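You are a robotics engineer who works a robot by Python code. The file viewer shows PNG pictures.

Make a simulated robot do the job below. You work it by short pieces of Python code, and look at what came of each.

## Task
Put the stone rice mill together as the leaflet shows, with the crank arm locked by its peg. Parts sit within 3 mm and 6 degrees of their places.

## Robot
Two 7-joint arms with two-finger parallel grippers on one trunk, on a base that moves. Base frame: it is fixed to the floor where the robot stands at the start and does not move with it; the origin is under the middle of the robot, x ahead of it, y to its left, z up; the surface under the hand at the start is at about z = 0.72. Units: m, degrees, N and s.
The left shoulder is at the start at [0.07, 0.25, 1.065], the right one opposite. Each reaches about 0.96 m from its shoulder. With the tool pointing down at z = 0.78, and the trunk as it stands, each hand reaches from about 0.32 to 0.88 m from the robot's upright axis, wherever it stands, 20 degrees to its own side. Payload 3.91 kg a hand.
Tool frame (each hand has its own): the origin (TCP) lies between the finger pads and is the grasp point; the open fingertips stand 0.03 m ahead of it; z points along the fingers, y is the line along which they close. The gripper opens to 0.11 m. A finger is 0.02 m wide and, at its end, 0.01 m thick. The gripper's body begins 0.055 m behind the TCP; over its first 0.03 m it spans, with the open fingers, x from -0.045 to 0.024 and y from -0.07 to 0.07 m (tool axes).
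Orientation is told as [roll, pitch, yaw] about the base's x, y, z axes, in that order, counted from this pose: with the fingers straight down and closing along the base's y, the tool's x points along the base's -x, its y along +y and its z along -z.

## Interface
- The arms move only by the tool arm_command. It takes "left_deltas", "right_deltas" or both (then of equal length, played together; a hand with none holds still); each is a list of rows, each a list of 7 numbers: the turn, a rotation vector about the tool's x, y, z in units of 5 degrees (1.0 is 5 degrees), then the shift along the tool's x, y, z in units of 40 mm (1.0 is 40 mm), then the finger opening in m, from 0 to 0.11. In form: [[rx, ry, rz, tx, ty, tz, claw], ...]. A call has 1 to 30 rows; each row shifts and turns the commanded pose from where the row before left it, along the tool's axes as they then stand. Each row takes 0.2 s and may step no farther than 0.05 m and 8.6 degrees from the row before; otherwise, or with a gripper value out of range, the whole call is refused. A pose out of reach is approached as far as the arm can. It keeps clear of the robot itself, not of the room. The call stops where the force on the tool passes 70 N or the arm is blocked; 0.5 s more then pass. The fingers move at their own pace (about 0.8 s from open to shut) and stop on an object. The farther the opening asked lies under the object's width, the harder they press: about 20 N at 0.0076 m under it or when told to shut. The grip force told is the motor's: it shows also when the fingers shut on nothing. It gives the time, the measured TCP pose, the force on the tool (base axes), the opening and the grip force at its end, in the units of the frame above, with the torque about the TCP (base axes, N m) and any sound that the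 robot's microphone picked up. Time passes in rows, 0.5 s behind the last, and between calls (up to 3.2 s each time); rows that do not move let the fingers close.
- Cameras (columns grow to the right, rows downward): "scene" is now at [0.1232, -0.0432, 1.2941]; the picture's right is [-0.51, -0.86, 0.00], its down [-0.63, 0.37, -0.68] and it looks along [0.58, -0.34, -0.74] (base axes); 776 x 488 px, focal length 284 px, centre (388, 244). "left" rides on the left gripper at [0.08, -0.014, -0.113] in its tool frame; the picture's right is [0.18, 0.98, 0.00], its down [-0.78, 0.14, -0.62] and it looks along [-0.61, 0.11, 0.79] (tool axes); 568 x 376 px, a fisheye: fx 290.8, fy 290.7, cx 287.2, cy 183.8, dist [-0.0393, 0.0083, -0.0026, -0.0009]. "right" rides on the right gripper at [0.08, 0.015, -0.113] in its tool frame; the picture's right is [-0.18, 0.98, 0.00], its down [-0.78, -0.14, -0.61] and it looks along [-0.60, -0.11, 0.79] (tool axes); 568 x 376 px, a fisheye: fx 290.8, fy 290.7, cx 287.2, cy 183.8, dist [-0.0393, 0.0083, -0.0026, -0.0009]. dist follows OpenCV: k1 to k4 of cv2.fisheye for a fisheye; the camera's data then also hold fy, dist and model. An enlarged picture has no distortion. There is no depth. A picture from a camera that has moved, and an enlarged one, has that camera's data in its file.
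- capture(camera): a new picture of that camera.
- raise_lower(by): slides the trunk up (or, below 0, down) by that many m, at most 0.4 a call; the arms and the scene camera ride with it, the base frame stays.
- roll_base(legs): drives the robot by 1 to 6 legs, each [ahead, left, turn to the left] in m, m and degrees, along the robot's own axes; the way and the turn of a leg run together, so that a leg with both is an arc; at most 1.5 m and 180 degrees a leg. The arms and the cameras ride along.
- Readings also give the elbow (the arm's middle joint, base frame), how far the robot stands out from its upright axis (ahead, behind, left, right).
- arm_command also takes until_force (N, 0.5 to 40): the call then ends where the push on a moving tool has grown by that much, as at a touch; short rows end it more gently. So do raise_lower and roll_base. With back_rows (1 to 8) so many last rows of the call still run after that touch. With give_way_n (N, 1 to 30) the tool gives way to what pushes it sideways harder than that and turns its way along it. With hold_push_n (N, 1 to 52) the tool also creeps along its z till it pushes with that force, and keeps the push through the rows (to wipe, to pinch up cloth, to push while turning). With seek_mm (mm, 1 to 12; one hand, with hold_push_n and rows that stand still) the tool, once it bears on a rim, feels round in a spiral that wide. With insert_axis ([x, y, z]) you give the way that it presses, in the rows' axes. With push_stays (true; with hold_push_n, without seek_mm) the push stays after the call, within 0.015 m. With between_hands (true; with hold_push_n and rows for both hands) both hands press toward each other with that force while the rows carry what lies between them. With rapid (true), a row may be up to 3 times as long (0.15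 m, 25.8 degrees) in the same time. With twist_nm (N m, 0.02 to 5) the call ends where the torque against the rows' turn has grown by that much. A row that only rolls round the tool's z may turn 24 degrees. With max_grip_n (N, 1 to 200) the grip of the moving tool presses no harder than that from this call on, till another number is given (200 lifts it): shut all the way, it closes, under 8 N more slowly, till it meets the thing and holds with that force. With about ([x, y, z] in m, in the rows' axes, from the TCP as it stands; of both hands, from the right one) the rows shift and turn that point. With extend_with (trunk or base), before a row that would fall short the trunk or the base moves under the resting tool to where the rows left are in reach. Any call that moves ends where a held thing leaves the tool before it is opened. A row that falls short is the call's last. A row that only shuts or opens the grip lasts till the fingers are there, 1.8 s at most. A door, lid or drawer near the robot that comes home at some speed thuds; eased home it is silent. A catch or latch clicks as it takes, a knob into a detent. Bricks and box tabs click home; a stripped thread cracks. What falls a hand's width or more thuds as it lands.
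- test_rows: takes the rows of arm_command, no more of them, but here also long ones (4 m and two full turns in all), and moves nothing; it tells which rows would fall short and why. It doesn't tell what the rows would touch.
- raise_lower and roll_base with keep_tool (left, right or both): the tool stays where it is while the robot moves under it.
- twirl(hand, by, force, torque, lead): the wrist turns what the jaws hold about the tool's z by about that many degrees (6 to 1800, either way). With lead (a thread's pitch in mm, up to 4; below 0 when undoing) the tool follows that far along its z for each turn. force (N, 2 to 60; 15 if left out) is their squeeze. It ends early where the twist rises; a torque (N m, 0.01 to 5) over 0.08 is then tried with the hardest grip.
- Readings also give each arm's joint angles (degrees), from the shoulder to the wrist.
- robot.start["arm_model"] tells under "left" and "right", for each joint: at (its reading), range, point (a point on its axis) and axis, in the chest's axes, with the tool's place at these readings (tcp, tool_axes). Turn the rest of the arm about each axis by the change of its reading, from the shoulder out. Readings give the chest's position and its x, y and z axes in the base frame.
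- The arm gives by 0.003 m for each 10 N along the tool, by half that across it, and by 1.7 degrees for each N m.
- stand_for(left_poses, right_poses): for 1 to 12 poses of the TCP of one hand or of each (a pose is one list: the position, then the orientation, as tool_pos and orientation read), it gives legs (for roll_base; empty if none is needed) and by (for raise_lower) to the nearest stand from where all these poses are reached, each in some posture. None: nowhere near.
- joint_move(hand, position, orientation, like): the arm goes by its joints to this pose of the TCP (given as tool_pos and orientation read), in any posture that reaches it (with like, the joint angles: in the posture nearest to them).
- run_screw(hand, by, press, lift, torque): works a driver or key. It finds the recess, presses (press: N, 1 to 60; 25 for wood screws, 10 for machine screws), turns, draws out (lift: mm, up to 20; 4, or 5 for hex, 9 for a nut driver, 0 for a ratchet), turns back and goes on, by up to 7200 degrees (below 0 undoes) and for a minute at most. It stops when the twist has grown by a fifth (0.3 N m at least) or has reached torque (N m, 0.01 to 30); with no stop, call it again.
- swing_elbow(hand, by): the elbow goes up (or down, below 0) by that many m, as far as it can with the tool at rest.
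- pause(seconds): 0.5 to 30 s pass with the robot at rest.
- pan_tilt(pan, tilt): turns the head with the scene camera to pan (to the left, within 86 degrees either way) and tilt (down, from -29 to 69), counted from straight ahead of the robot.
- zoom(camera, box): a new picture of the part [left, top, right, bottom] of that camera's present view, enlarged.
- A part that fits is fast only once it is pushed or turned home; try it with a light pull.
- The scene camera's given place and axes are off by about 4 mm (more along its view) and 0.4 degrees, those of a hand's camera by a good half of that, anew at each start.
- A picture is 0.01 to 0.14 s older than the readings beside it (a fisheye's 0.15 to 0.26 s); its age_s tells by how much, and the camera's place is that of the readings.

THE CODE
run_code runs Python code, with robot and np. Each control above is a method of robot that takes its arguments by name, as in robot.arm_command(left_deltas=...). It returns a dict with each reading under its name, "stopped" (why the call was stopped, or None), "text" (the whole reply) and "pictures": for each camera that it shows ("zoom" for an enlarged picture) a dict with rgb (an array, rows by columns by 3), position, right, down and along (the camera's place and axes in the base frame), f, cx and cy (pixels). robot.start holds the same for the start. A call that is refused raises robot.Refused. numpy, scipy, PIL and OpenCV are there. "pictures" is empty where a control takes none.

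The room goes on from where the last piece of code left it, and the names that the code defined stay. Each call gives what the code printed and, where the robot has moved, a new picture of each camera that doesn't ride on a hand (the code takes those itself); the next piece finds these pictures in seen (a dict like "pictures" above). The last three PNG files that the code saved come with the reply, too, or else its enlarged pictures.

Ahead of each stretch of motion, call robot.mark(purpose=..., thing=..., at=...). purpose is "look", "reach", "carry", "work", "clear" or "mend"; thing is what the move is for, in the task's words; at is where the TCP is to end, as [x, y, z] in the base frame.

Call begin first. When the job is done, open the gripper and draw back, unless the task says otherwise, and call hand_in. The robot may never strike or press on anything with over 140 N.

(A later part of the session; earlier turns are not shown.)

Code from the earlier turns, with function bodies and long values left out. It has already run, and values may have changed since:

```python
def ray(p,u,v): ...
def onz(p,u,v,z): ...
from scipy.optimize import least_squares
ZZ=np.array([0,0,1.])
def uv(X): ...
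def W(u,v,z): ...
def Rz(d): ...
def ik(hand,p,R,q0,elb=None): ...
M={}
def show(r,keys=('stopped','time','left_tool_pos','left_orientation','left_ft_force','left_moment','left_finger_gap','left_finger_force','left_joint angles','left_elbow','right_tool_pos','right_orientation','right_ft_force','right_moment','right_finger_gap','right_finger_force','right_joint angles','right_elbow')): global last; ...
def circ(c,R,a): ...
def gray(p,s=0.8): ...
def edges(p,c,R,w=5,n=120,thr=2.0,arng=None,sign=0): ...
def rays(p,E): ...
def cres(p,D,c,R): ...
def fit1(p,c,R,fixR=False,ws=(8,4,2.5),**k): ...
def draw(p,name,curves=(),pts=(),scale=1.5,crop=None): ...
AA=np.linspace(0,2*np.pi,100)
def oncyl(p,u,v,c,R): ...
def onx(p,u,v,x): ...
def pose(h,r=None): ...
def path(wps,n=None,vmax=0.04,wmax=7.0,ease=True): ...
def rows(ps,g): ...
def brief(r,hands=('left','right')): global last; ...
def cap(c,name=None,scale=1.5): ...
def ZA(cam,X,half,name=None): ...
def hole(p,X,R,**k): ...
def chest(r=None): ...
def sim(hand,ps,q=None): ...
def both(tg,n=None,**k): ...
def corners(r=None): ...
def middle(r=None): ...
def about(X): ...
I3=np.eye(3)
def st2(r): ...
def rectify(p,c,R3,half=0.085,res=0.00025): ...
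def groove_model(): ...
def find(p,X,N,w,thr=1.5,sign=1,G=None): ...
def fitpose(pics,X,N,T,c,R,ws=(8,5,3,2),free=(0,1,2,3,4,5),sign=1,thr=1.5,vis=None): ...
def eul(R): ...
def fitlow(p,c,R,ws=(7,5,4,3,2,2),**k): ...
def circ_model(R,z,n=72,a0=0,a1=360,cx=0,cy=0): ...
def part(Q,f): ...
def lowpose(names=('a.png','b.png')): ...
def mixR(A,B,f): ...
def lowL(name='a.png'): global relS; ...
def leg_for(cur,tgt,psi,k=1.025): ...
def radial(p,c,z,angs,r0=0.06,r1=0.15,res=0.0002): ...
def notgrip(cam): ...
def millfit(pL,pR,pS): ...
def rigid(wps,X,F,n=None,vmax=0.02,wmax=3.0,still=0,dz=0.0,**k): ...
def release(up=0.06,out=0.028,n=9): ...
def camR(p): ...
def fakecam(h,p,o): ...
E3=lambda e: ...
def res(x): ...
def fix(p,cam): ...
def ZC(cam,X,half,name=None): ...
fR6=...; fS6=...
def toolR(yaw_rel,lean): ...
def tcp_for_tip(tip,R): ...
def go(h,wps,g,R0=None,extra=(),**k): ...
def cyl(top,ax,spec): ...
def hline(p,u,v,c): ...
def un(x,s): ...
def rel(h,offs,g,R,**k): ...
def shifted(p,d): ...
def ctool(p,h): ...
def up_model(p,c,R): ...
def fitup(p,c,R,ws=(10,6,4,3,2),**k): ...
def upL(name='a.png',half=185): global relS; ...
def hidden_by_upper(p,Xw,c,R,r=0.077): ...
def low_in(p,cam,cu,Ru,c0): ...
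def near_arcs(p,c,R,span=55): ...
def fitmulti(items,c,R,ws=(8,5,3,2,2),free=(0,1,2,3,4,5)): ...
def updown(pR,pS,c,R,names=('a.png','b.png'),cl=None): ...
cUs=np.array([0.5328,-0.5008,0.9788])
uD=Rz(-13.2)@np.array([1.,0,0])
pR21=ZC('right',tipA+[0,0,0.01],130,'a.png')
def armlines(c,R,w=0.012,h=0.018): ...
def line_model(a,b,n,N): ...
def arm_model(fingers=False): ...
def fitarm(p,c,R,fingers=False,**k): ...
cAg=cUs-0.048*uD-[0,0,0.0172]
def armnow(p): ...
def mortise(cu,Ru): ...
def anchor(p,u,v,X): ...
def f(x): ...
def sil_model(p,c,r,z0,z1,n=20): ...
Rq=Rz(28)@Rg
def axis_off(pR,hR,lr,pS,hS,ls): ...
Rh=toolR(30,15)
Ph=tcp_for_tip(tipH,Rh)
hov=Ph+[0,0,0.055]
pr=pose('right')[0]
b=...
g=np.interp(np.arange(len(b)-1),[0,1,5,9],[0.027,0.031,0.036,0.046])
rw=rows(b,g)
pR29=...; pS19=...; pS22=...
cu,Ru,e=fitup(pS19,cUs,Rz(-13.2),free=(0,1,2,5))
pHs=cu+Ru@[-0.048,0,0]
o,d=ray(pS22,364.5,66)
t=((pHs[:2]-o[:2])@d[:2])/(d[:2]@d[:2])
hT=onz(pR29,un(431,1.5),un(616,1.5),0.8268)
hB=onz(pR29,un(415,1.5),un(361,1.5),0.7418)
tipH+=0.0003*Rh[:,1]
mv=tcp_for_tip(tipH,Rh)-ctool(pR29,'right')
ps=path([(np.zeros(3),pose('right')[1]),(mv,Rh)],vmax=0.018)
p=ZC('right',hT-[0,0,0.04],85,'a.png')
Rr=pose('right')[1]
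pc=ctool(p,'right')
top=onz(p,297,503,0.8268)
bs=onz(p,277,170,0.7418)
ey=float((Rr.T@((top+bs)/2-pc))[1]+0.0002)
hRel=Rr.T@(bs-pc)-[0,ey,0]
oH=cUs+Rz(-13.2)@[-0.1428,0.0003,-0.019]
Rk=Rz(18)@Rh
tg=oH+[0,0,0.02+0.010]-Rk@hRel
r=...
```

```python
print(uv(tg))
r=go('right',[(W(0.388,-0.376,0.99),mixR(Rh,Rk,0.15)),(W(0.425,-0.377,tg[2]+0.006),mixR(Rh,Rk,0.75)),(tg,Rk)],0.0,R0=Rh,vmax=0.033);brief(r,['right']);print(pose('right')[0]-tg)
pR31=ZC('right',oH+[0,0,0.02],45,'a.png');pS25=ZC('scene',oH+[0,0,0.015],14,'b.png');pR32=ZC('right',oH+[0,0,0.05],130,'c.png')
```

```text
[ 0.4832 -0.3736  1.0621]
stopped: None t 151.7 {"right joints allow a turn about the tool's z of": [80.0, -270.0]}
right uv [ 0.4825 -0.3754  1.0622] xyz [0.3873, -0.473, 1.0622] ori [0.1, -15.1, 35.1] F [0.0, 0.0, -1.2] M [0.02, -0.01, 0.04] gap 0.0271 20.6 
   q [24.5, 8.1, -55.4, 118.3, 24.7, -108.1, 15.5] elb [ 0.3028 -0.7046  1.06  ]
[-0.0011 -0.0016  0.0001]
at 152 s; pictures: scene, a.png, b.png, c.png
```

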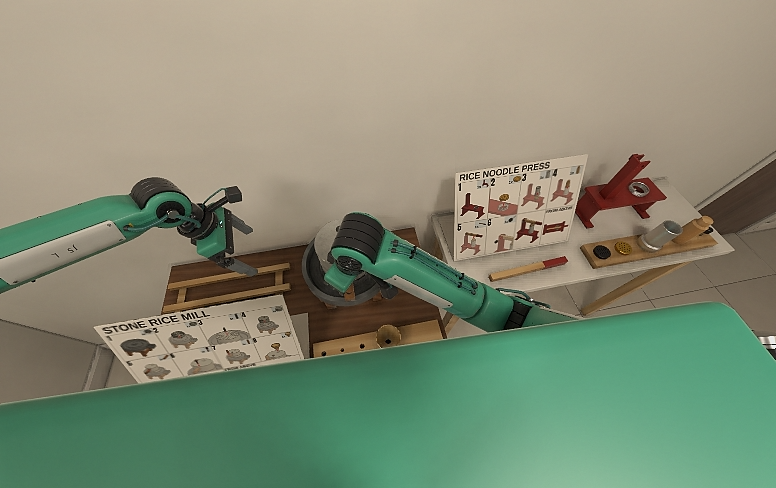

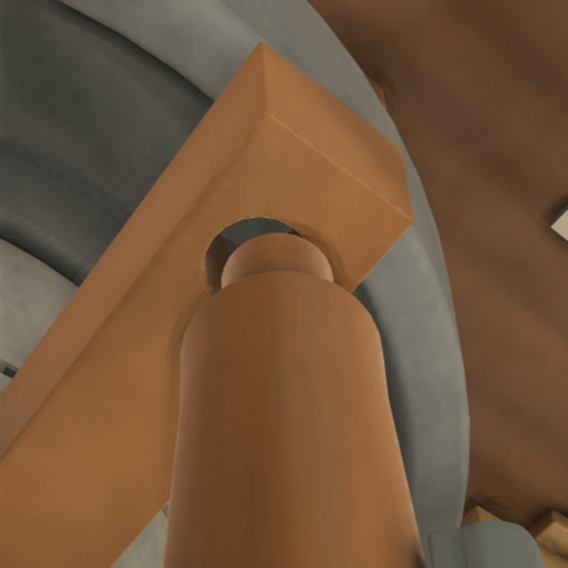

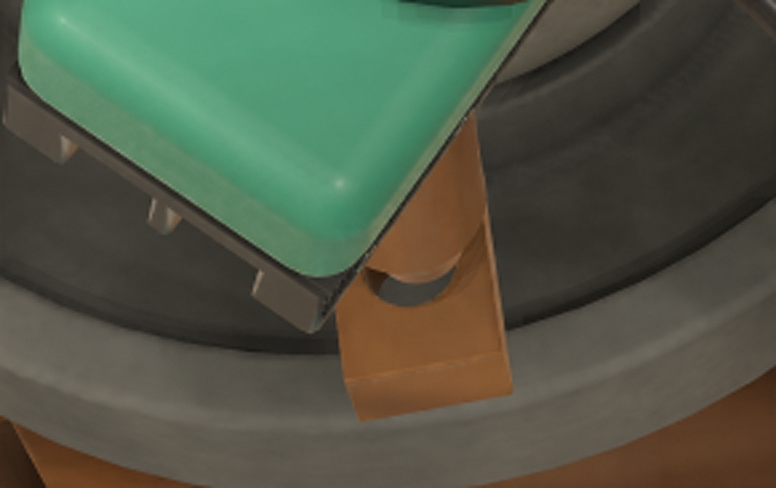

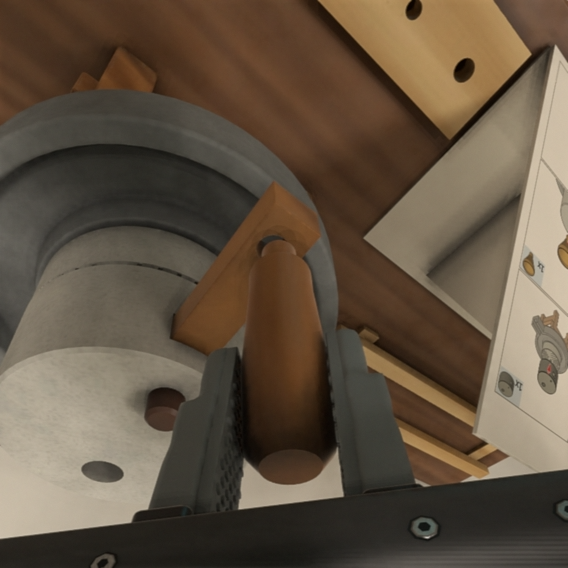

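```python
Q=Rz(-13.2)
def arm_end(p,c1,c2):
    a,b=onz(p,*c1,oH[2]),onz(p,*c2,oH[2]);print(' width',np.linalg.norm(a-b));return (a+b)/2+Q@[0.018,0,0]
hR=arm_end(pR31,(268,112),(412,217));hS=arm_end(pS25,(345,380),(503,350))
def fithole(p,c,pts,R=0.0075):
    D=rays(p,np.array(pts,float));s=least_squares(lambda x:cres(p,D,[x[0],x[1],c[2]],R),c[:2]);print(' hole',s.x-c[:2],np.round(s.fun*1e3,2));return np.r_[s.x,c[2]]
hR2=fithole(pR31,hR,[(206,275),(207,252),(220,231),(240,220),(262,217),(285,221)]);hS2=fithole(pS25,hS,[(368,278),(380,297),(408,306),(437,299),(455,280)])
qR,qS=shifted(pR31,oH-hR2),shifted(pS25,oH-hS2)
P1=[(qR,[(228,258),(250,239),(277,233),(305,240),(326,258)]),(qS,[(385,272),(400,280),(418,283),(438,279),(453,268)])]
P2=[(qR,[(195,315),(222,288),(255,274),(285,271),(320,277),(352,293),(375,320)]),(qS,[(390,270),(420,270),(450,258),(472,240)])]
def f(x): return np.concatenate([cres(p,rays(p,np.array(E,float)),oH+[x[0],x[1],x[2]],x[3]) for p,E in P1]+[cres(p,rays(p,np.array(E,float)),oH+[x[0],x[1],x[4]],x[5]) for p,E in P2])*1e3
s=least_squares(f,[0,0,0.012,0.0065,0.03,0.012],x_scale=1e-3);print(s.x,np.round(s.fun,2));xo=s.x
print('silhouettes, hand view',[np.mean([hline(qR,*a,oH)[1],hline(qR,*b,oH)[1]]) for a,b in [((222,283),(333,280)),((182,350),(383,345)),((167,540),(417,530))]],hline(qR,277,280,oH)[0]@xo[:2])
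cs=[circ(oH,0.0075,AA),circ(oH+xo[:3],xo[3],AA),circ(oH+[xo[0],xo[1],xo[4]],xo[5],AA)]
draw(qR,'a.png',cs,scale=1.6);draw(qS,'b.png',cs,scale=1.5)
```

```text
width 0.023689413203728117
 width 0.024678574699493288
 hole [-0.0002  0.0005] [-0.08  0.02  0.11 -0.02 -0.1   0.03]
 hole [-0.0007 -0.0002] [-0.08  0.11 -0.07  0.03 -0.03]
[-0.0031 -0.0005  0.0069  0.0056  0.0242  0.0113] [ 0.27  0.28  0.69  1.37  2.25 -0.32 -1.54 -1.92 -1.12  0.04 -0.06  0.21
  0.48  0.72  1.11  1.69  2.14 -2.55 -2.21 -1.38 -0.15]
silhouettes, hand view [np.float64(0.0021564874839344605), np.float64(0.0022459145621542475), np.float64(0.002019309354432528)] 0.0010299160720297152
at 152 s; pictures: a.png, b.png
```

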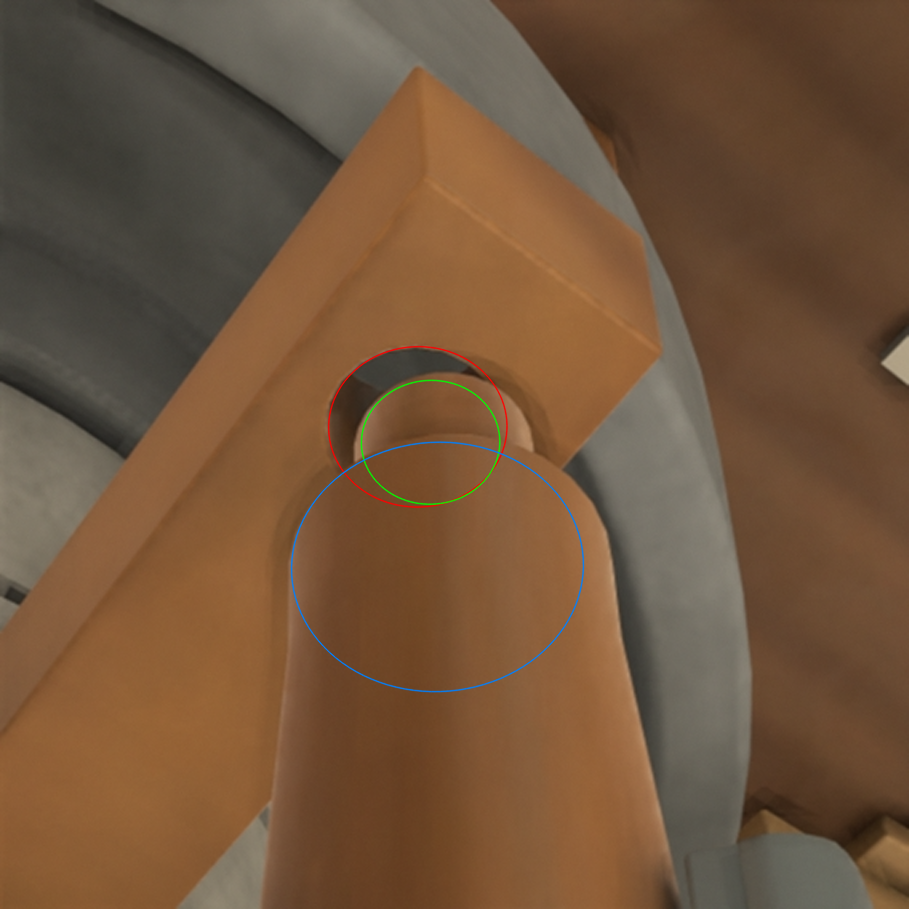

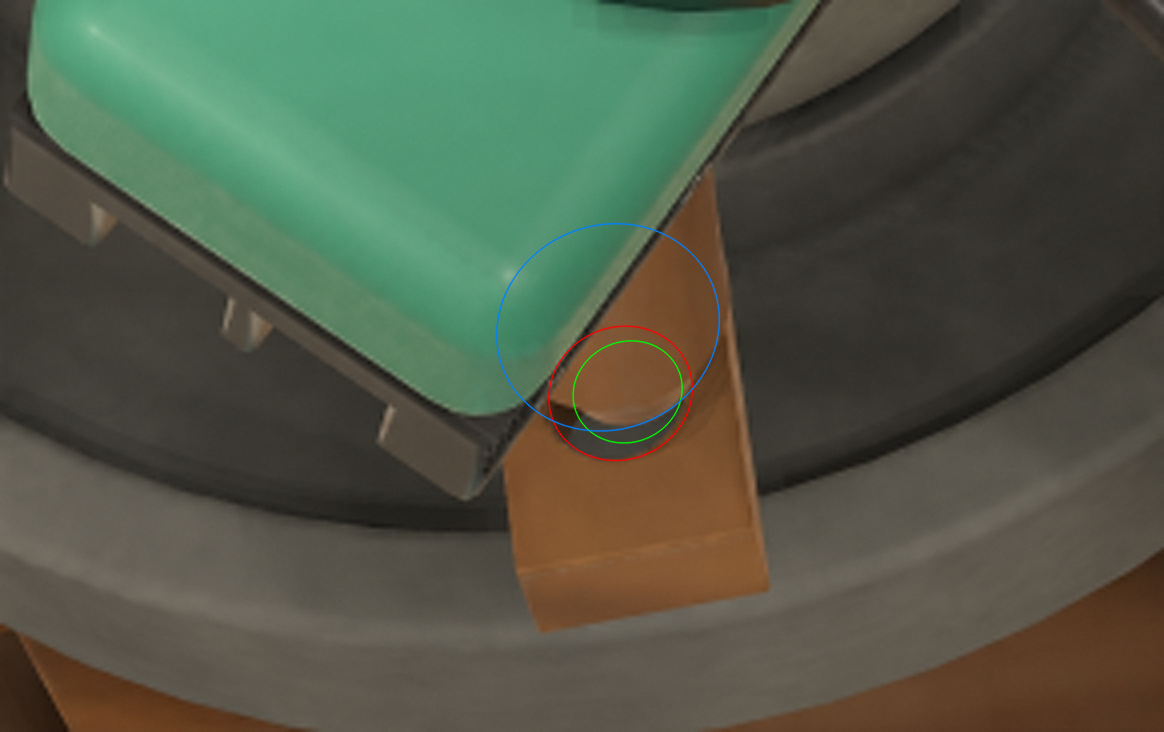

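```python
def g1(x,P): return np.concatenate([cres(p,rays(p,np.array(E,float)),oH+np.array(x[:3])*1e-3,x[3]*1e-3) for p,E in P])*1e3
for nm,P,x0 in (('tenon',P1,[-2,1,14,7]),('shoulder',P2,[-2,1,30,12])):
    s=least_squares(g1,x0,args=(P,),diff_step=1e-3);print(nm,s.x,np.round(s.fun,2))
    for z in ((10,12,14,16) if nm=='tenon' else (26,28,30,32)):
        out=[]
        for PP in (P[:1],P[1:]):
            s2=least_squares(lambda y:g1([y[0],y[1],z,x0[3]],PP),[-2,1],diff_step=1e-3);out.append((np.round(s2.x,1),round(float(np.abs(s2.fun).max()),2)))
        print('  z',z,out)
```

```text
tenon [-3.9318 -0.8418  8.4535  5.6666] [ 0.3   0.35  0.73  1.35  2.16  0.06 -1.25 -1.9  -1.41 -0.4 ]
  z 10 [(array([-4.6, -0.1]), 0.15), (array([-1.6, -1.7]), 0.14)]
  z 12 [(array([-5.7, -0.7]), 0.12), (array([-2.4, -1.7]), 0.13)]
  z 14 [(array([-6.7, -1.3]), 0.08), (array([-3.3, -1.6]), 0.13)]
  z 16 [(array([-7.8, -1.8]), 0.05), (array([-4.1, -1.5]), 0.12)]
shoulder [ 1.2622  1.5914 19.9166 13.359 ] [-0.82 -0.04  0.47  0.75  1.02  1.29  1.27 -3.25 -1.69 -0.17  1.19]
  z 26 [(array([-4.7,  0. ]), 0.23), (array([-1.2, -2.3]), 0.07)]
  z 28 [(array([-5.8, -0.5]), 0.16), (array([-2.1, -2.2]), 0.07)]
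  z 30 [(array([-6.9, -1.1]), 0.11), (array([-2.9, -2.2]), 0.07)]
  z 32 [(array([-8. , -1.7]), 0.08), (array([-3.8, -2.1]), 0.07)]
at 152 s; pictures: none, as the robot has not moved
```

```python
print(pR31['age_s'],pS25['age_s'],pR31['position'],pS25['position'])
pR31b=ZC('right',oH+[0,0,0.02],45,'a.png');pS25b=ZC('scene',oH+[0,0,0.015],14,'b.png')
print(pR31b['age_s'],pR31b['position'],pS25b['position'],pR31b['cx']-pR31['cx'],pR31b['cy']-pR31['cy'],np.abs(pR31b['rgb'].astype(float)-pR31['rgb']).mean(),np.abs(pS25b['rgb'].astype(float)-pS25['rgb']).mean())
```

```text
0.228 0.027 [ 0.2911 -0.5223  1.1499] [ 0.1043 -0.4448  1.6313]
0.228 [ 0.2911 -0.5223  1.1499] [ 0.1043 -0.4448  1.6313] 0.0 0.0 4.562949439595318 0.7997331136274013
at 152 s; pictures: a.png, b.png
```

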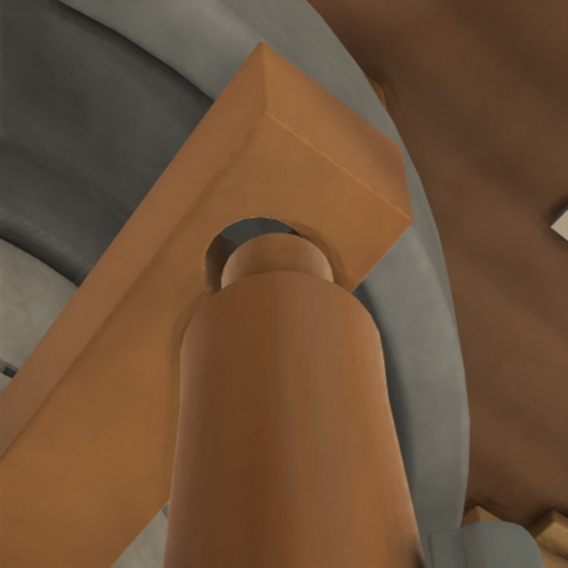

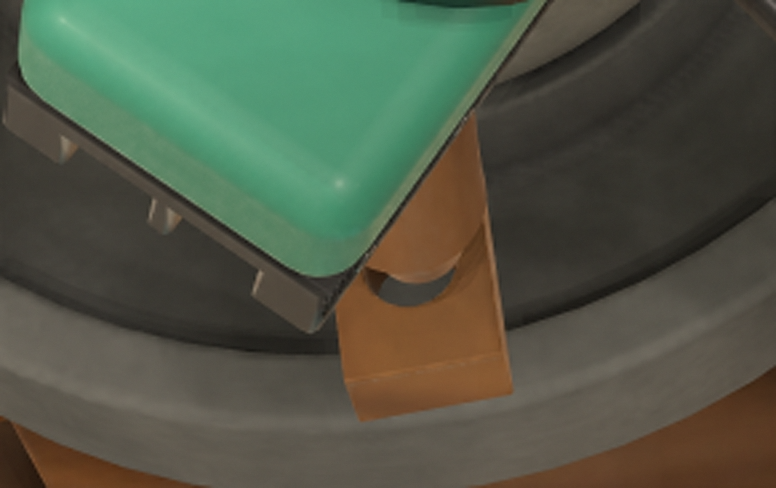

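```python
r=robot.pause(seconds=0.5);brief(r,['right'])
pR31=ZC('right',oH+[0,0,0.02],45,'a.png');pS25=ZC('scene',oH+[0,0,0.015],14,'b.png')
```

```text
stopped: None t 152.2 {'left_mean force': [0.18, -0.16, -0.09], 'right_mean force': [-0.09, -0.12, -0.4]}
right uv [ 0.4824 -0.3752  1.0622] xyz [0.3873, -0.4728, 1.0622] ori [0.1, -15.2, 35.1] F [0.2, 0.0, 0.3] M [0.0, -0.01, 0.02] gap 0.0271 19.7 
   q [24.5, 8.1, -55.5, 118.3, 24.7, -108.1, 15.6] elb [ 0.3028 -0.7046  1.06  ]
at 152 s; pictures: scene, a.png, b.png
```

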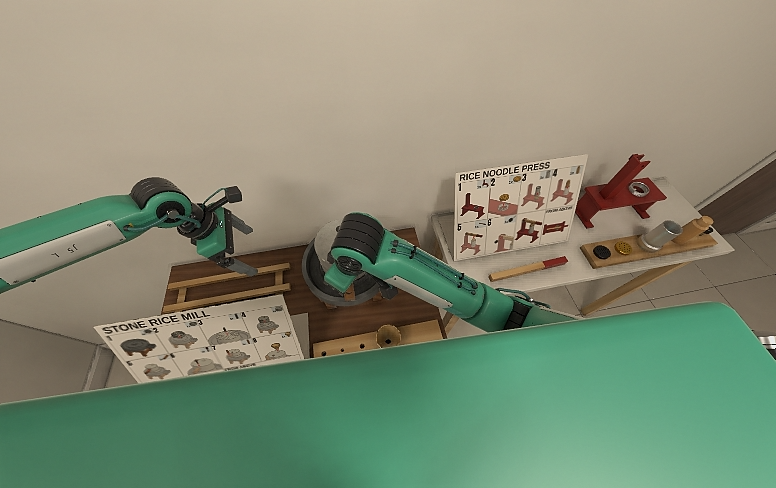

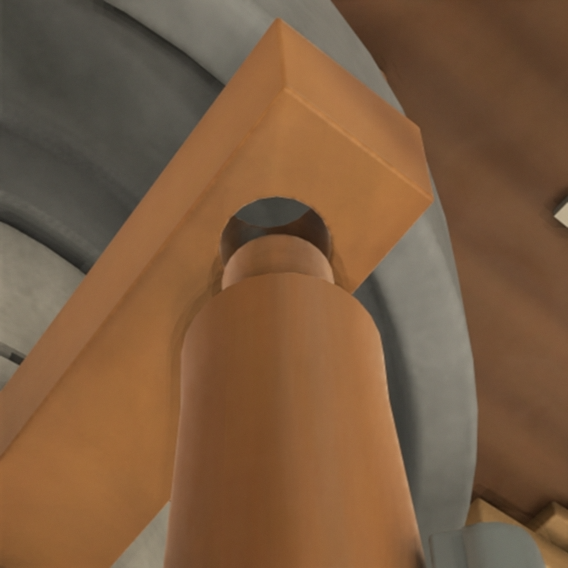

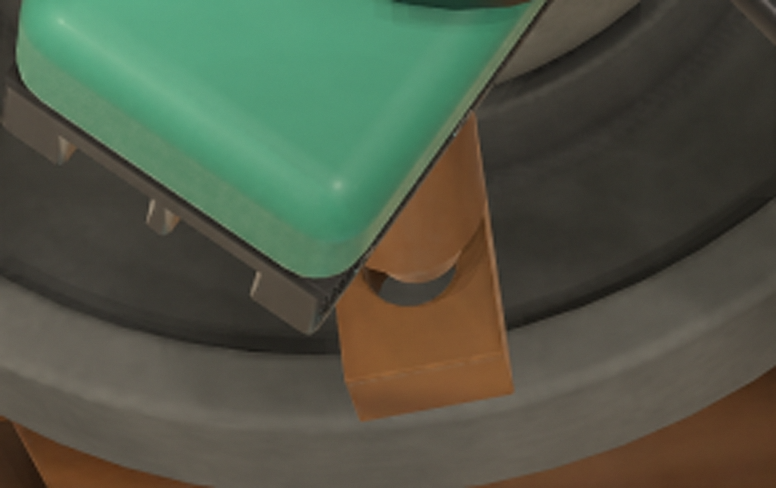

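```python
hR=arm_end(pR31,(285,89),(432,199));hS=arm_end(pS25,(345,380),(503,350))
hR2=fithole(pR31,hR,[(221,250),(225,224),(243,205),(272,197),(303,203),(324,221),(333,248)]);hS2=fithole(pS25,hS,[(368,278),(380,297),(408,306),(437,299),(455,280)])
qR,qS=shifted(pR31,oH-hR2),shifted(pS25,oH-hS2)
P1=[(qR,[(228,260),(250,241),(277,234),(305,241),(326,259)]),(qS,[(383,271),(399,279),(417,282),(437,278),(452,267)])]
P2=[(qR,[(195,316),(222,289),(255,275),(285,272),(320,278),(352,294),(375,321)]),(qS,[(389,269),(419,269),(449,257),(471,239)])]
for nm,P,x0 in (('tenon',P1,[-2,1,14,7]),('shoulder',P2,[-2,1,30,12])):
    s=least_squares(g1,x0,args=(P,),diff_step=1e-3);print(nm,s.x,np.round(s.fun,2))
print('silhouettes, hand view',[np.mean([hline(qR,*a,oH)[1],hline(qR,*b,oH)[1]]) for a,b in [((222,284),(334,281)),((182,351),(383,346)),((167,540),(417,530))]],hline(qR,277,280,oH)[0])
```

```text
width 0.02414865097969838
 width 0.024679152527785922
 hole [-0.0002  0.0002] [-0.19  0.14  0.15 -0.08 -0.09 -0.06  0.1 ]
 hole [-0.0007 -0.0002] [-0.08  0.11 -0.07  0.03 -0.03]
tenon [-2.5068 -1.5504 13.1553  7.1967] [-0.04 -0.02  0.09  0.01  0.05  0.12 -0.15 -0.11  0.04  0.  ]
shoulder [-2.4576 -1.6242 28.7959 12.0247] [-0.1   0.05  0.1   0.09  0.13  0.33  0.44 -0.51 -0.35 -0.25  0.06]
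silhouettes, hand view [np.float64(-8.84548059880419e-06), np.float64(3.63063719439876e-05), np.float64(-0.00014520831039626769)] [-0.4621  0.8868]
at 152 s; pictures: none, as the robot has not moved
```

```python
cor=np.array([0.0026,0.0014,0])
offs=[cor*0.6-[0,0,0.003],cor-[0,0,0.006]]+[cor-[0,0,z] for z in np.arange(0.009,0.036,0.003)]
z0=last['right_tool_pos'][2];zc0=pR31['position'][2]
r=rel('right',offs,0.0,Rk,until_force=6);brief(r,['right']);print('sank',z0-r['right_tool_pos'][2])
pR31=ZC('right',oH+[0,0,0.01],45,'a.png');print(zc0-pR31['position'][2]);pS25=ZC('scene',oH+[0,0,0.005],14,'b.png')
```

```text
stopped: stopped in row 11 (right hand): the force on the tool changed by as much as was asked; the commanded pose now lies on the row's line, as far along as the tool got t 155.0 {"right joints allow a turn about the tool's z of": [80.0, -270.0], 'stopped in row 11 (right hand)': "the force on the tool changed by as much as was asked; the commanded pose now lies on the row's line, as far along as the tool got"}
right uv [ 0.486  -0.3724  1.0341] xyz [0.3914, -0.4708, 1.0341] ori [0.1, -15.1, 35.0] F [-0.5, 0.5, 1.1] M [0.02, 0.01, 0.0] gap 0.0271 20.0 
   q [23.1, 9.0, -56.6, 115.3, 23.3, -103.6, 14.6] elb [ 0.2936 -0.7088  1.0552]
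sank 0.028100000000000014
0.029399333817617723
at 155 s; pictures: scene, a.png, b.png
```

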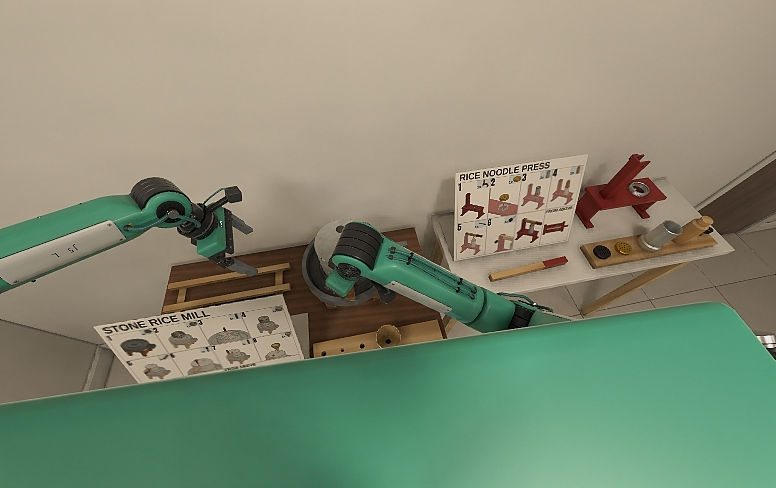

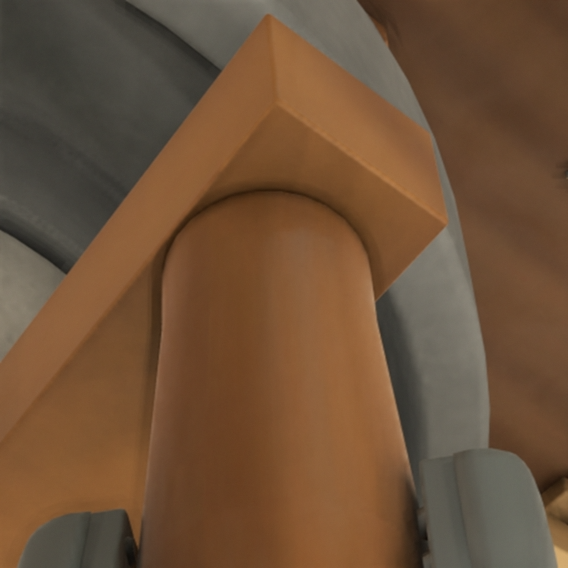

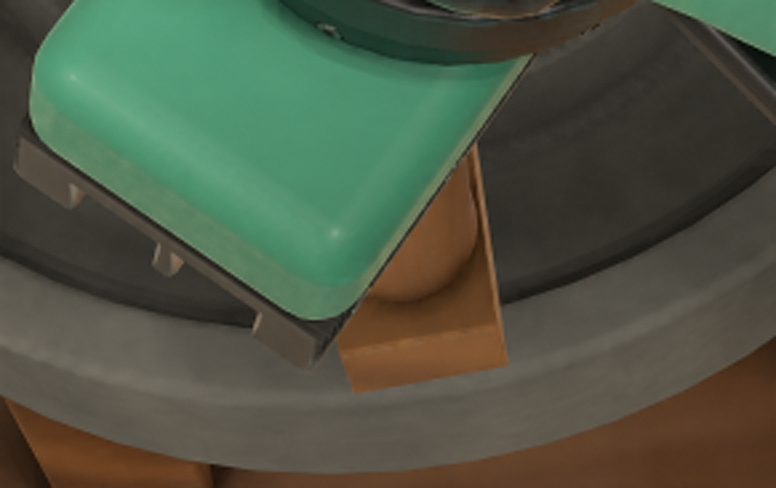

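```python
def fitcirc(obs,x0):
    def f(x): return np.concatenate([cres(p,rays(p,np.array(E,float)),np.array(x[:3])*1e-3,x[3]*1e-3) for p,E in obs])*1e3
    s=least_squares(f,np.array(x0)*1e3,diff_step=1e-5);return s.x*1e-3,np.round(s.fun,1)
x,e=fitcirc([(fS6,[(488,108),(510,73),(556,61),(620,75),(670,113),(692,162),(680,193),(620,213),(550,193),(503,150)]),(fR6,[(363,90),(380,160),(420,212),(460,225),(510,200),(538,150),(543,100),(525,20),(385,10)])],[0.29,-0.53,0.79,0.038]);print(x,uv(x[:3]),e)
cF=x[:3].copy();rF=x[3]
prof=[(0,rF),(0.006,rF),(0.02,0.028),(0.04,0.014),(0.047,0.012)]
draw(pR21,'a.png',cyl(cF,ZZ,prof),scale=1.8);draw(fS6,'b.png',cyl(cF,ZZ,prof),scale=1.5)
```

```text
[ 0.2888 -0.5282  0.7876  0.036 ] [ 0.3987 -0.4511  0.7876] [-0.2 -0.6 -0.5  0.2 -0.2  0.1  0.1  0.1  0.  -0.7  0.4 -1.  -0.1  0.9
  1.   0.8 -0.5 -0.4  0.4]
at 155 s; pictures: a.png, b.png
```

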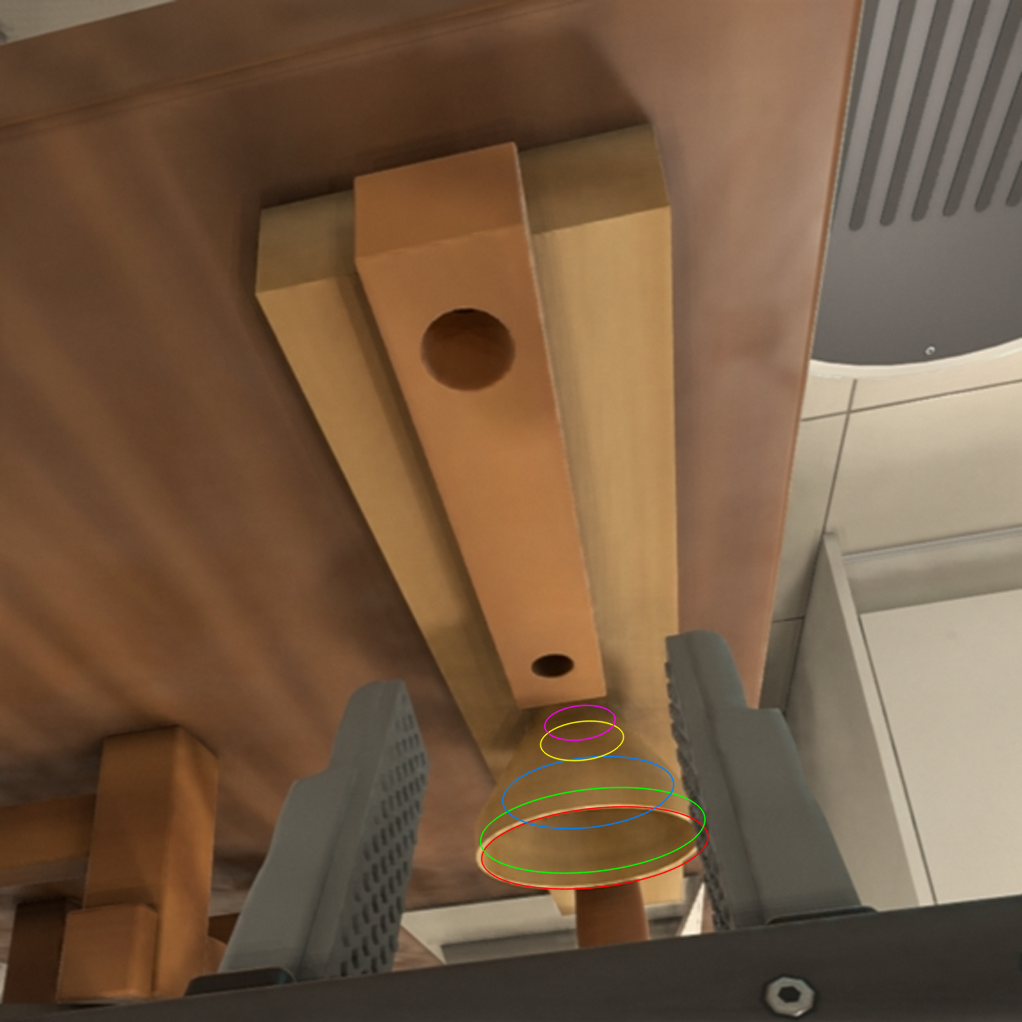

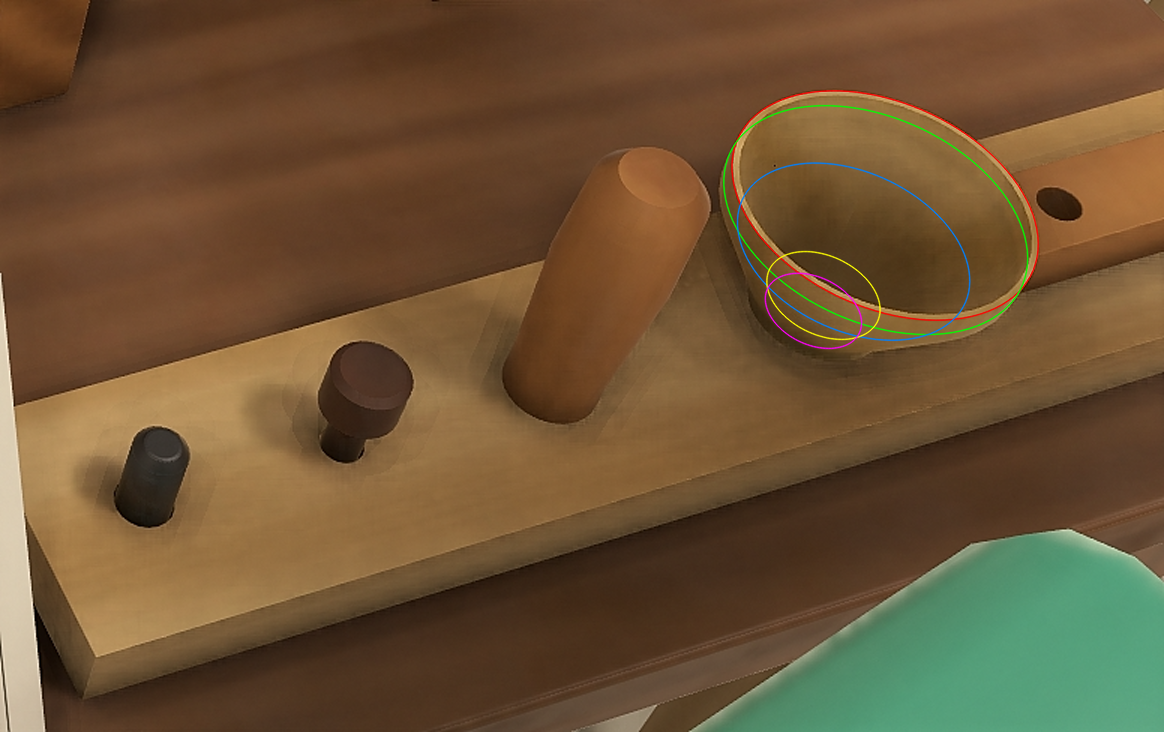

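```python
Rf=toolR(75,25);band=cF-[0,0,0.004];Pf=band-0.018*Rf[:,2];hov=Pf+[0,0,0.045]
pr=pose('right')[0];xh=Rk[:,0]*[1,1,0];xh/=np.linalg.norm(xh)
b=[(pr,Rk)]*3+path([(pr,Rk),(pr+0.05*xh+[0,0,0.002],Rk),(W(0.405,-0.462,0.975),mixR(Rk,Rf,0.6)),(hov+[0,0,0.05],Rf),(hov,Rf)],vmax=0.03,wmax=6)[1:]
print(np.array([uv(x[0]) for x in b]))
g=np.interp(np.arange(len(b)-1),[0,1,5,10],[0.038,0.046,0.05,0.096]);rw=rows(b,g)
fH=cUs+Rz(-13.2)@[0.038,0,0];Pfi=Pf-cF+fH+[0,0,0.046]
t=robot.test_rows(right_deltas=rw)['text'];print(t)
full=b+[(Pf,Rf)]+path([(Pf,Rf),(W(0.42,-0.485,0.98),Rf),(W(0.55,-0.47,1.075),Rf),(Pfi+[0,0,0.03],Rf),(Pfi,Rf)])[1:]
o=sim('right',full)
for i in (len(b),len(b)+7,len(b)+11,-1): print(uv(full[i][0]),np.round(o[i][0]),o[i][1])
if t.startswith('every'):
    robot.mark(purpose='clear',thing='handle',at=b[5][0].tolist())
    r=robot.arm_command(right_deltas=rw[:5])
    robot.mark(purpose='reach',thing='funnel',at=Pf.tolist())
    if r['stopped'] is None: r=robot.arm_command(right_deltas=rw[5:]+[[0,0,0,0,0,0,0.096]]*2)
    brief(r,['right']);print(pose('right')[0]-hov)
    pR33=ZC('right',cF-[0,0,0.015],100);draw(pR33,'a.png',cyl(cF,ZZ,[(0,rF),(0.008,rF),(0.046,0.018)]))
    pS22=ZC('scene',cAg-0.04*uD+[0,0,0.03],36,'b.png')
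```

```text
[[ 0.486  -0.3724  1.0341]
 [ 0.486  -0.3724  1.0341]
 [ 0.486  -0.3724  1.0341]
 [ 0.4797 -0.3794  1.035 ]
 [ 0.4671 -0.3934  1.0359]
 [ 0.4482 -0.4144  1.0355]
 [ 0.4314 -0.4339  1.024 ]
 [ 0.4177 -0.4498  1.0058]
 [ 0.4076 -0.4603  0.9847]
 [ 0.4021 -0.4619  0.9579]
 [ 0.3986 -0.4601  0.9298]
 [ 0.3968 -0.4585  0.9016]
 [ 0.3967 -0.4585  0.8733]
 [ 0.3967 -0.4585  0.8544]
 [ 0.3967 -0.4585  0.8449]]
every row is in reach
[ 0.3967 -0.4585  0.7999] [  8.  30. -64. 101.  30. -54. -21.] [ 0.1796 -0.8351  1.0688]
[ 0.4438 -0.4855  1.0176] [ 20.  36. -55. 127.  44. -80. -12.] [ 0.244  -0.8779  1.1115]
[ 0.5755 -0.4583  1.0748] [ 36.  26. -51. 111.  54. -87. -17.] [ 0.3486 -0.8208  1.1302]
[ 0.6665 -0.3779  1.0371] [ 43.  11. -55.  87.  51. -81. -24.] [ 0.4054 -0.7283  1.1376]
stopped: None t 159.2 {'left_mean force': [0.52, 0.33, 0.04], 'right_mean force': [-0.02, -0.03, 0.29], "right joints allow a turn about the tool's z of": [170.0, -240.0]}
right uv [ 0.3944 -0.4562  0.8439] xyz [0.2835, -0.5322, 0.8439] ori [0.0, -25.0, 62.2] F [-0.5, -0.2, 0.6] M [0.03, 0.03, 0.02] gap 0.0962 0.0 
   q [8.7, 31.5, -63.3, 108.4, 28.9, -59.7, -17.5] elb [ 0.1823 -0.8478  1.075 ]
[-0.0018  0.0028 -0.001 ]
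at 159 s; pictures: scene, a.png, b.png
```

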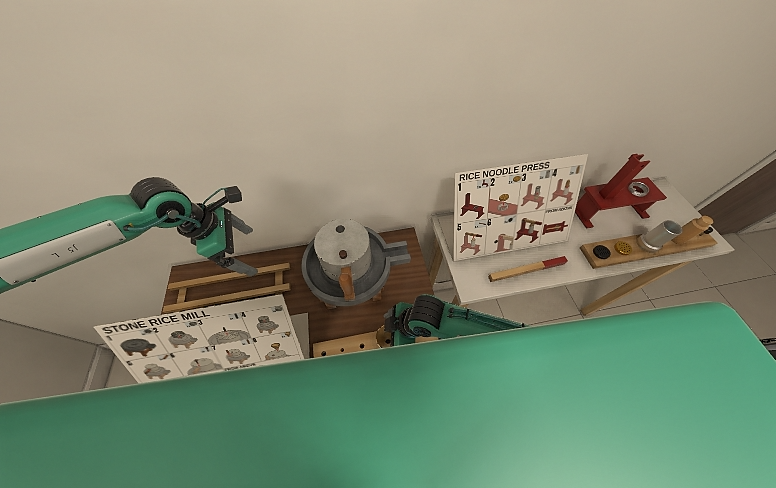

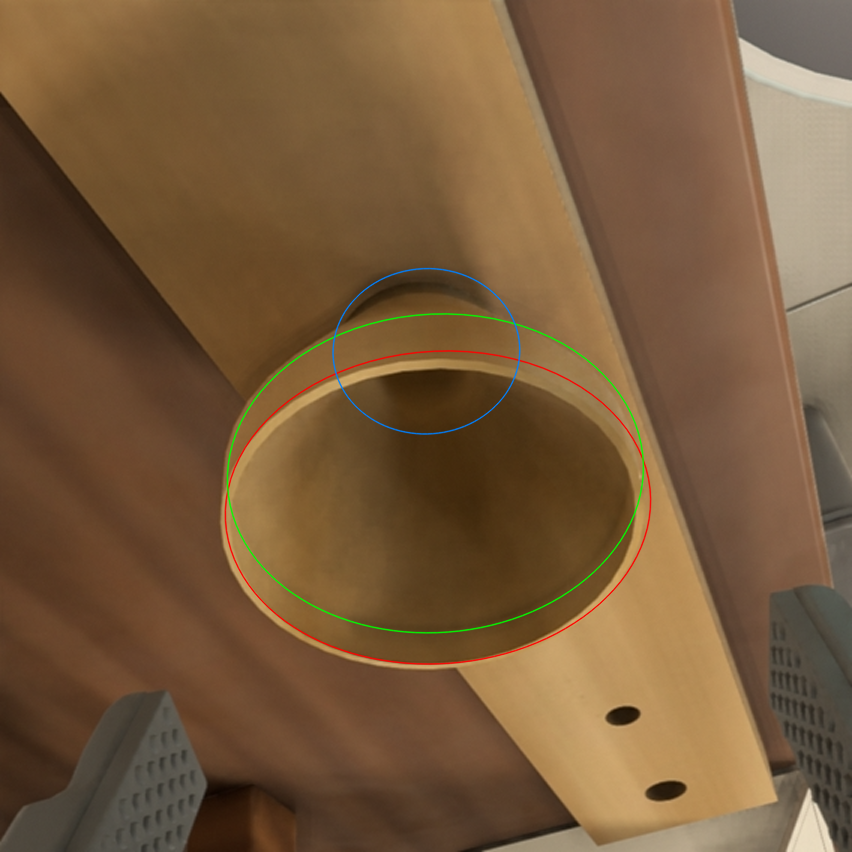

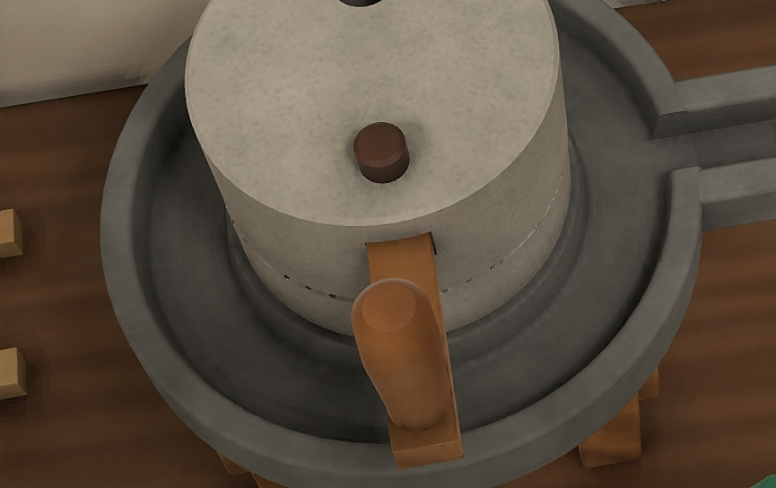

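```python
print('handle top rel. its hole',Ru.T@(onz(pS22,390,305,cu[2]-0.0195+0.085)-cu)-[-0.1428,0,0])
def rim_model(ro=0.036,ri=0.0345):
    m=[circ_model(ro,0,90),circ_model(ri,0,90)];X,N,T=[np.concatenate(x) for x in zip(*m)];return X,N,T,np.r_[-np.ones(90),np.ones(90)]
def fitrim(p,c,R,**k):
    X,N,T,sg=rim_model();return fitpose([p],X,N,T,c,R,sign=sg,thr=1.5,**k)
for sg,r0 in ((-1,0.036),(1,0.0345)):
    a=fit1(pR33,cF,r0,ws=(8,4,3),sign=sg);print(a[0],a[1],len(a[2]),a[3])
c,R,e=fitrim(pR33,cF,I3,free=(0,1,2),ws=(8,5,3,2));print(c,e);cF2=c
print(eul(fitrim(pR33,c,I3,free=(0,1,2,3,4),ws=(3,2))[1]))
Pf=cF2-[0,0,0.004]-0.018*Rf[:,2]+0.0003*Rf[:,1];mv=Pf-ctool(pR33,'right');print(mv)
ps=path([(np.zeros(3),Rf),(mv,Rf)],vmax=0.016)
r=robot.arm_command(right_deltas=rows(ps,np.linspace(0.093,0.086,len(ps)-1)));brief(r,['right'])
if r['stopped'] is None and np.linalg.norm(r['right_ft_force'])<3:
    r=robot.arm_command(right_deltas=[[0,0,0,0,0,0,0.0]]*3,max_grip_n=12);brief(r,['right'])
pR34=ZC('right',cF-[0,0,0.015],115);c,R,e=fitrim(pR34,cF2,I3,free=(0,1,2,3,4),ws=(10,6,4,3,2),vis=notgrip('right'));print(c,eul(R),e)
draw(pR34,'a.png',[c+circ([0,0,0],0.036,AA)@R.T,c+circ([0,0,-0.046],0.016,AA)@R.T])
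```

```text
handle top rel. its hole [ 0.0006 -0.      0.0655]
[ 0.2905 -0.5277  0.7876] 0.03610018643461263 96 2.7568890093074283e-05
[ 0.2904 -0.5277  0.7876] 0.03453244084451278 120 3.537205823566855e-05
[ 0.2903 -0.5278  0.7878] (162, 0.23)
[ 0.   -0.14 -0.  ]
[ 0.0019 -0.002  -0.0426]
stopped: None t 160.9 {"right joints allow a turn about the tool's z of": [170.0, -240.0]}
right uv [ 0.3998 -0.4585  0.801 ] xyz [0.2883, -0.5357, 0.801] ori [-0.2, -24.8, 62.4] F [-1.5, -0.1, 0.2] M [0.02, 0.01, 0.0] gap 0.0858 0.1 
   q [8.6, 30.0, -64.1, 101.4, 29.2, -54.6, -20.1] elb [ 0.1803 -0.8376  1.0674]
stopped: None t 162.3 {'left_mean force': [0.3, -0.12, 0.01], 'right_mean force': [0.35, 0.22, 0.04], "right joints allow a turn about the tool's z of": [170.0, -240.0]}
right uv [ 0.4002 -0.4598  0.8025] xyz [0.2884, -0.537, 0.8025] ori [0.0, -25.0, 62.3] F [1.8, 0.1, -0.1] M [0.03, -0.06, 0.02] gap 0.0692 11.9 
   q [8.6, 30.2, -64.1, 101.4, 29.6, -54.3, -20.4] elb [ 0.1814 -0.8392  1.0705]
[ 0.2919 -0.5316  0.7898] [1.27 2.56 0.03] (131, 0.24)
at 162 s; pictures: scene, a.png
```

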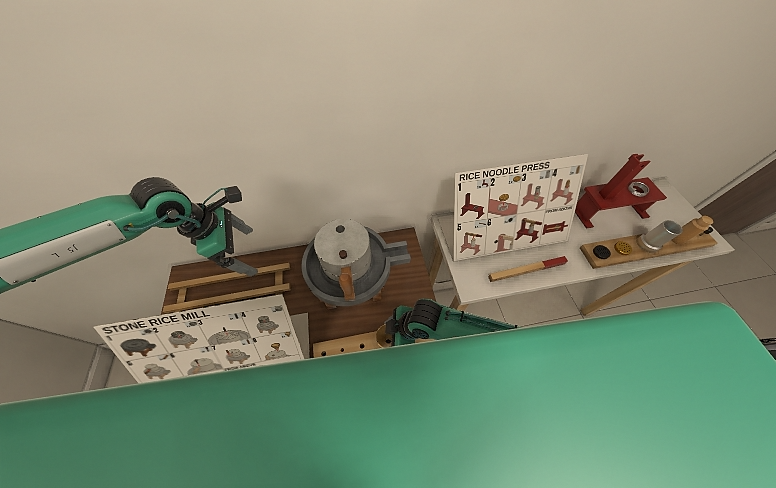

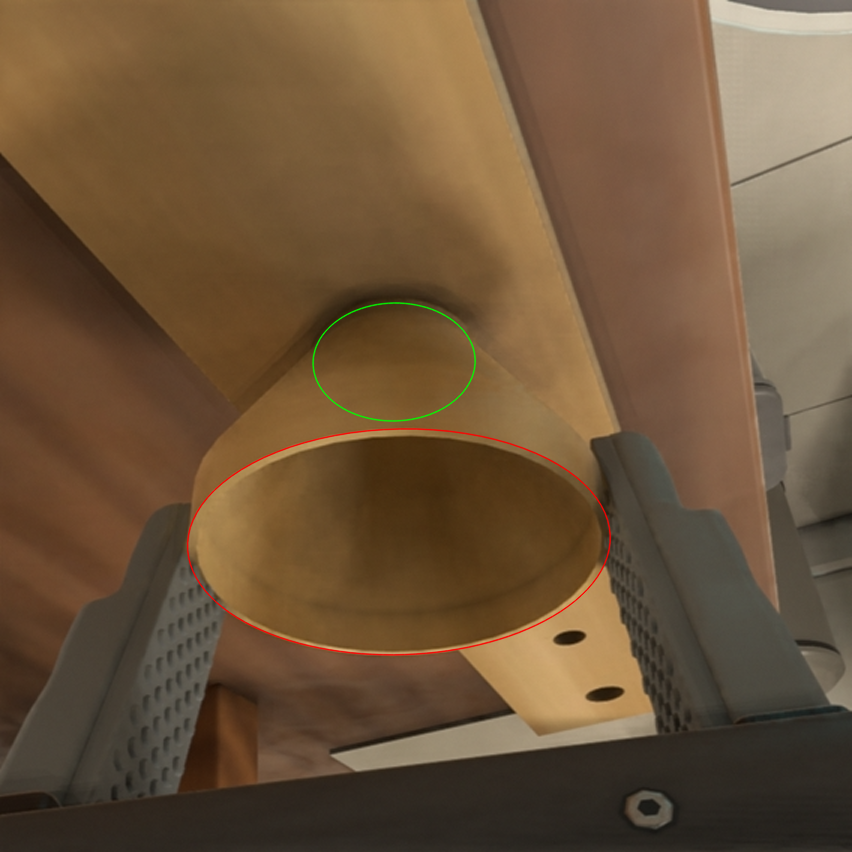

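```python
relF=(camR(pR34).T@(c-pR34['position']),camR(pR34).T@R)
robot.mark(purpose='carry',thing='funnel',at=Pfi.tolist())
r=rel('right',[[0,0,z] for z in (0.004,0.012,0.023,0.034,0.04)],0.0,Rf);brief(r,['right'])
def funnel_now(name='a.png'):
    global relF
    q=fix(cap('right'),'right');c0=q['position']+camR(q)@relF[0];R0=camR(q)@relF[1]
    p=ZC('right',c0-[0,0,0.03],115);c,R,e=fitrim(p,c0,R0,free=(0,1,2,3,4),ws=(10,6,4,3,2),vis=notgrip('right'));print('funnel',c,'axis',R[:,2],e)
    relF=(camR(p).T@(c-p['position']),camR(p).T@R)
    draw(p,name,[c+circ([0,0,0],0.036,AA)@R.T,c+circ([0,0,-0.046],0.016,AA)@R.T,c+circ([0,0,-0.06],0.012,AA)@R.T]);return p,c,R
p,c,R=funnel_now();pc=ctool(p,'right');Rr=pose('right')[1];print(Rr.T@(c-pc))
```

```text
stopped: None t 163.8 {"right joints allow a turn about the tool's z of": [170.0, -240.0]}
right uv [ 0.3992 -0.4618  0.8425] xyz [0.287, -0.5388, 0.8425] ori [0.1, -24.9, 62.3] F [0.3, -0.5, 0.3] M [-0.02, 0.01, 0.03] gap 0.0692 10.8 
   q [9.3, 31.7, -63.2, 107.9, 29.9, -59.5, -18.0] elb [ 0.1869 -0.8497  1.0753]
funnel [ 0.2911 -0.5321  0.8286] axis [ 0.0374 -0.0337  0.9987] (126, 0.21)
[-0.0017 -0.0002  0.0153]
at 164 s; pictures: scene, a.png
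```

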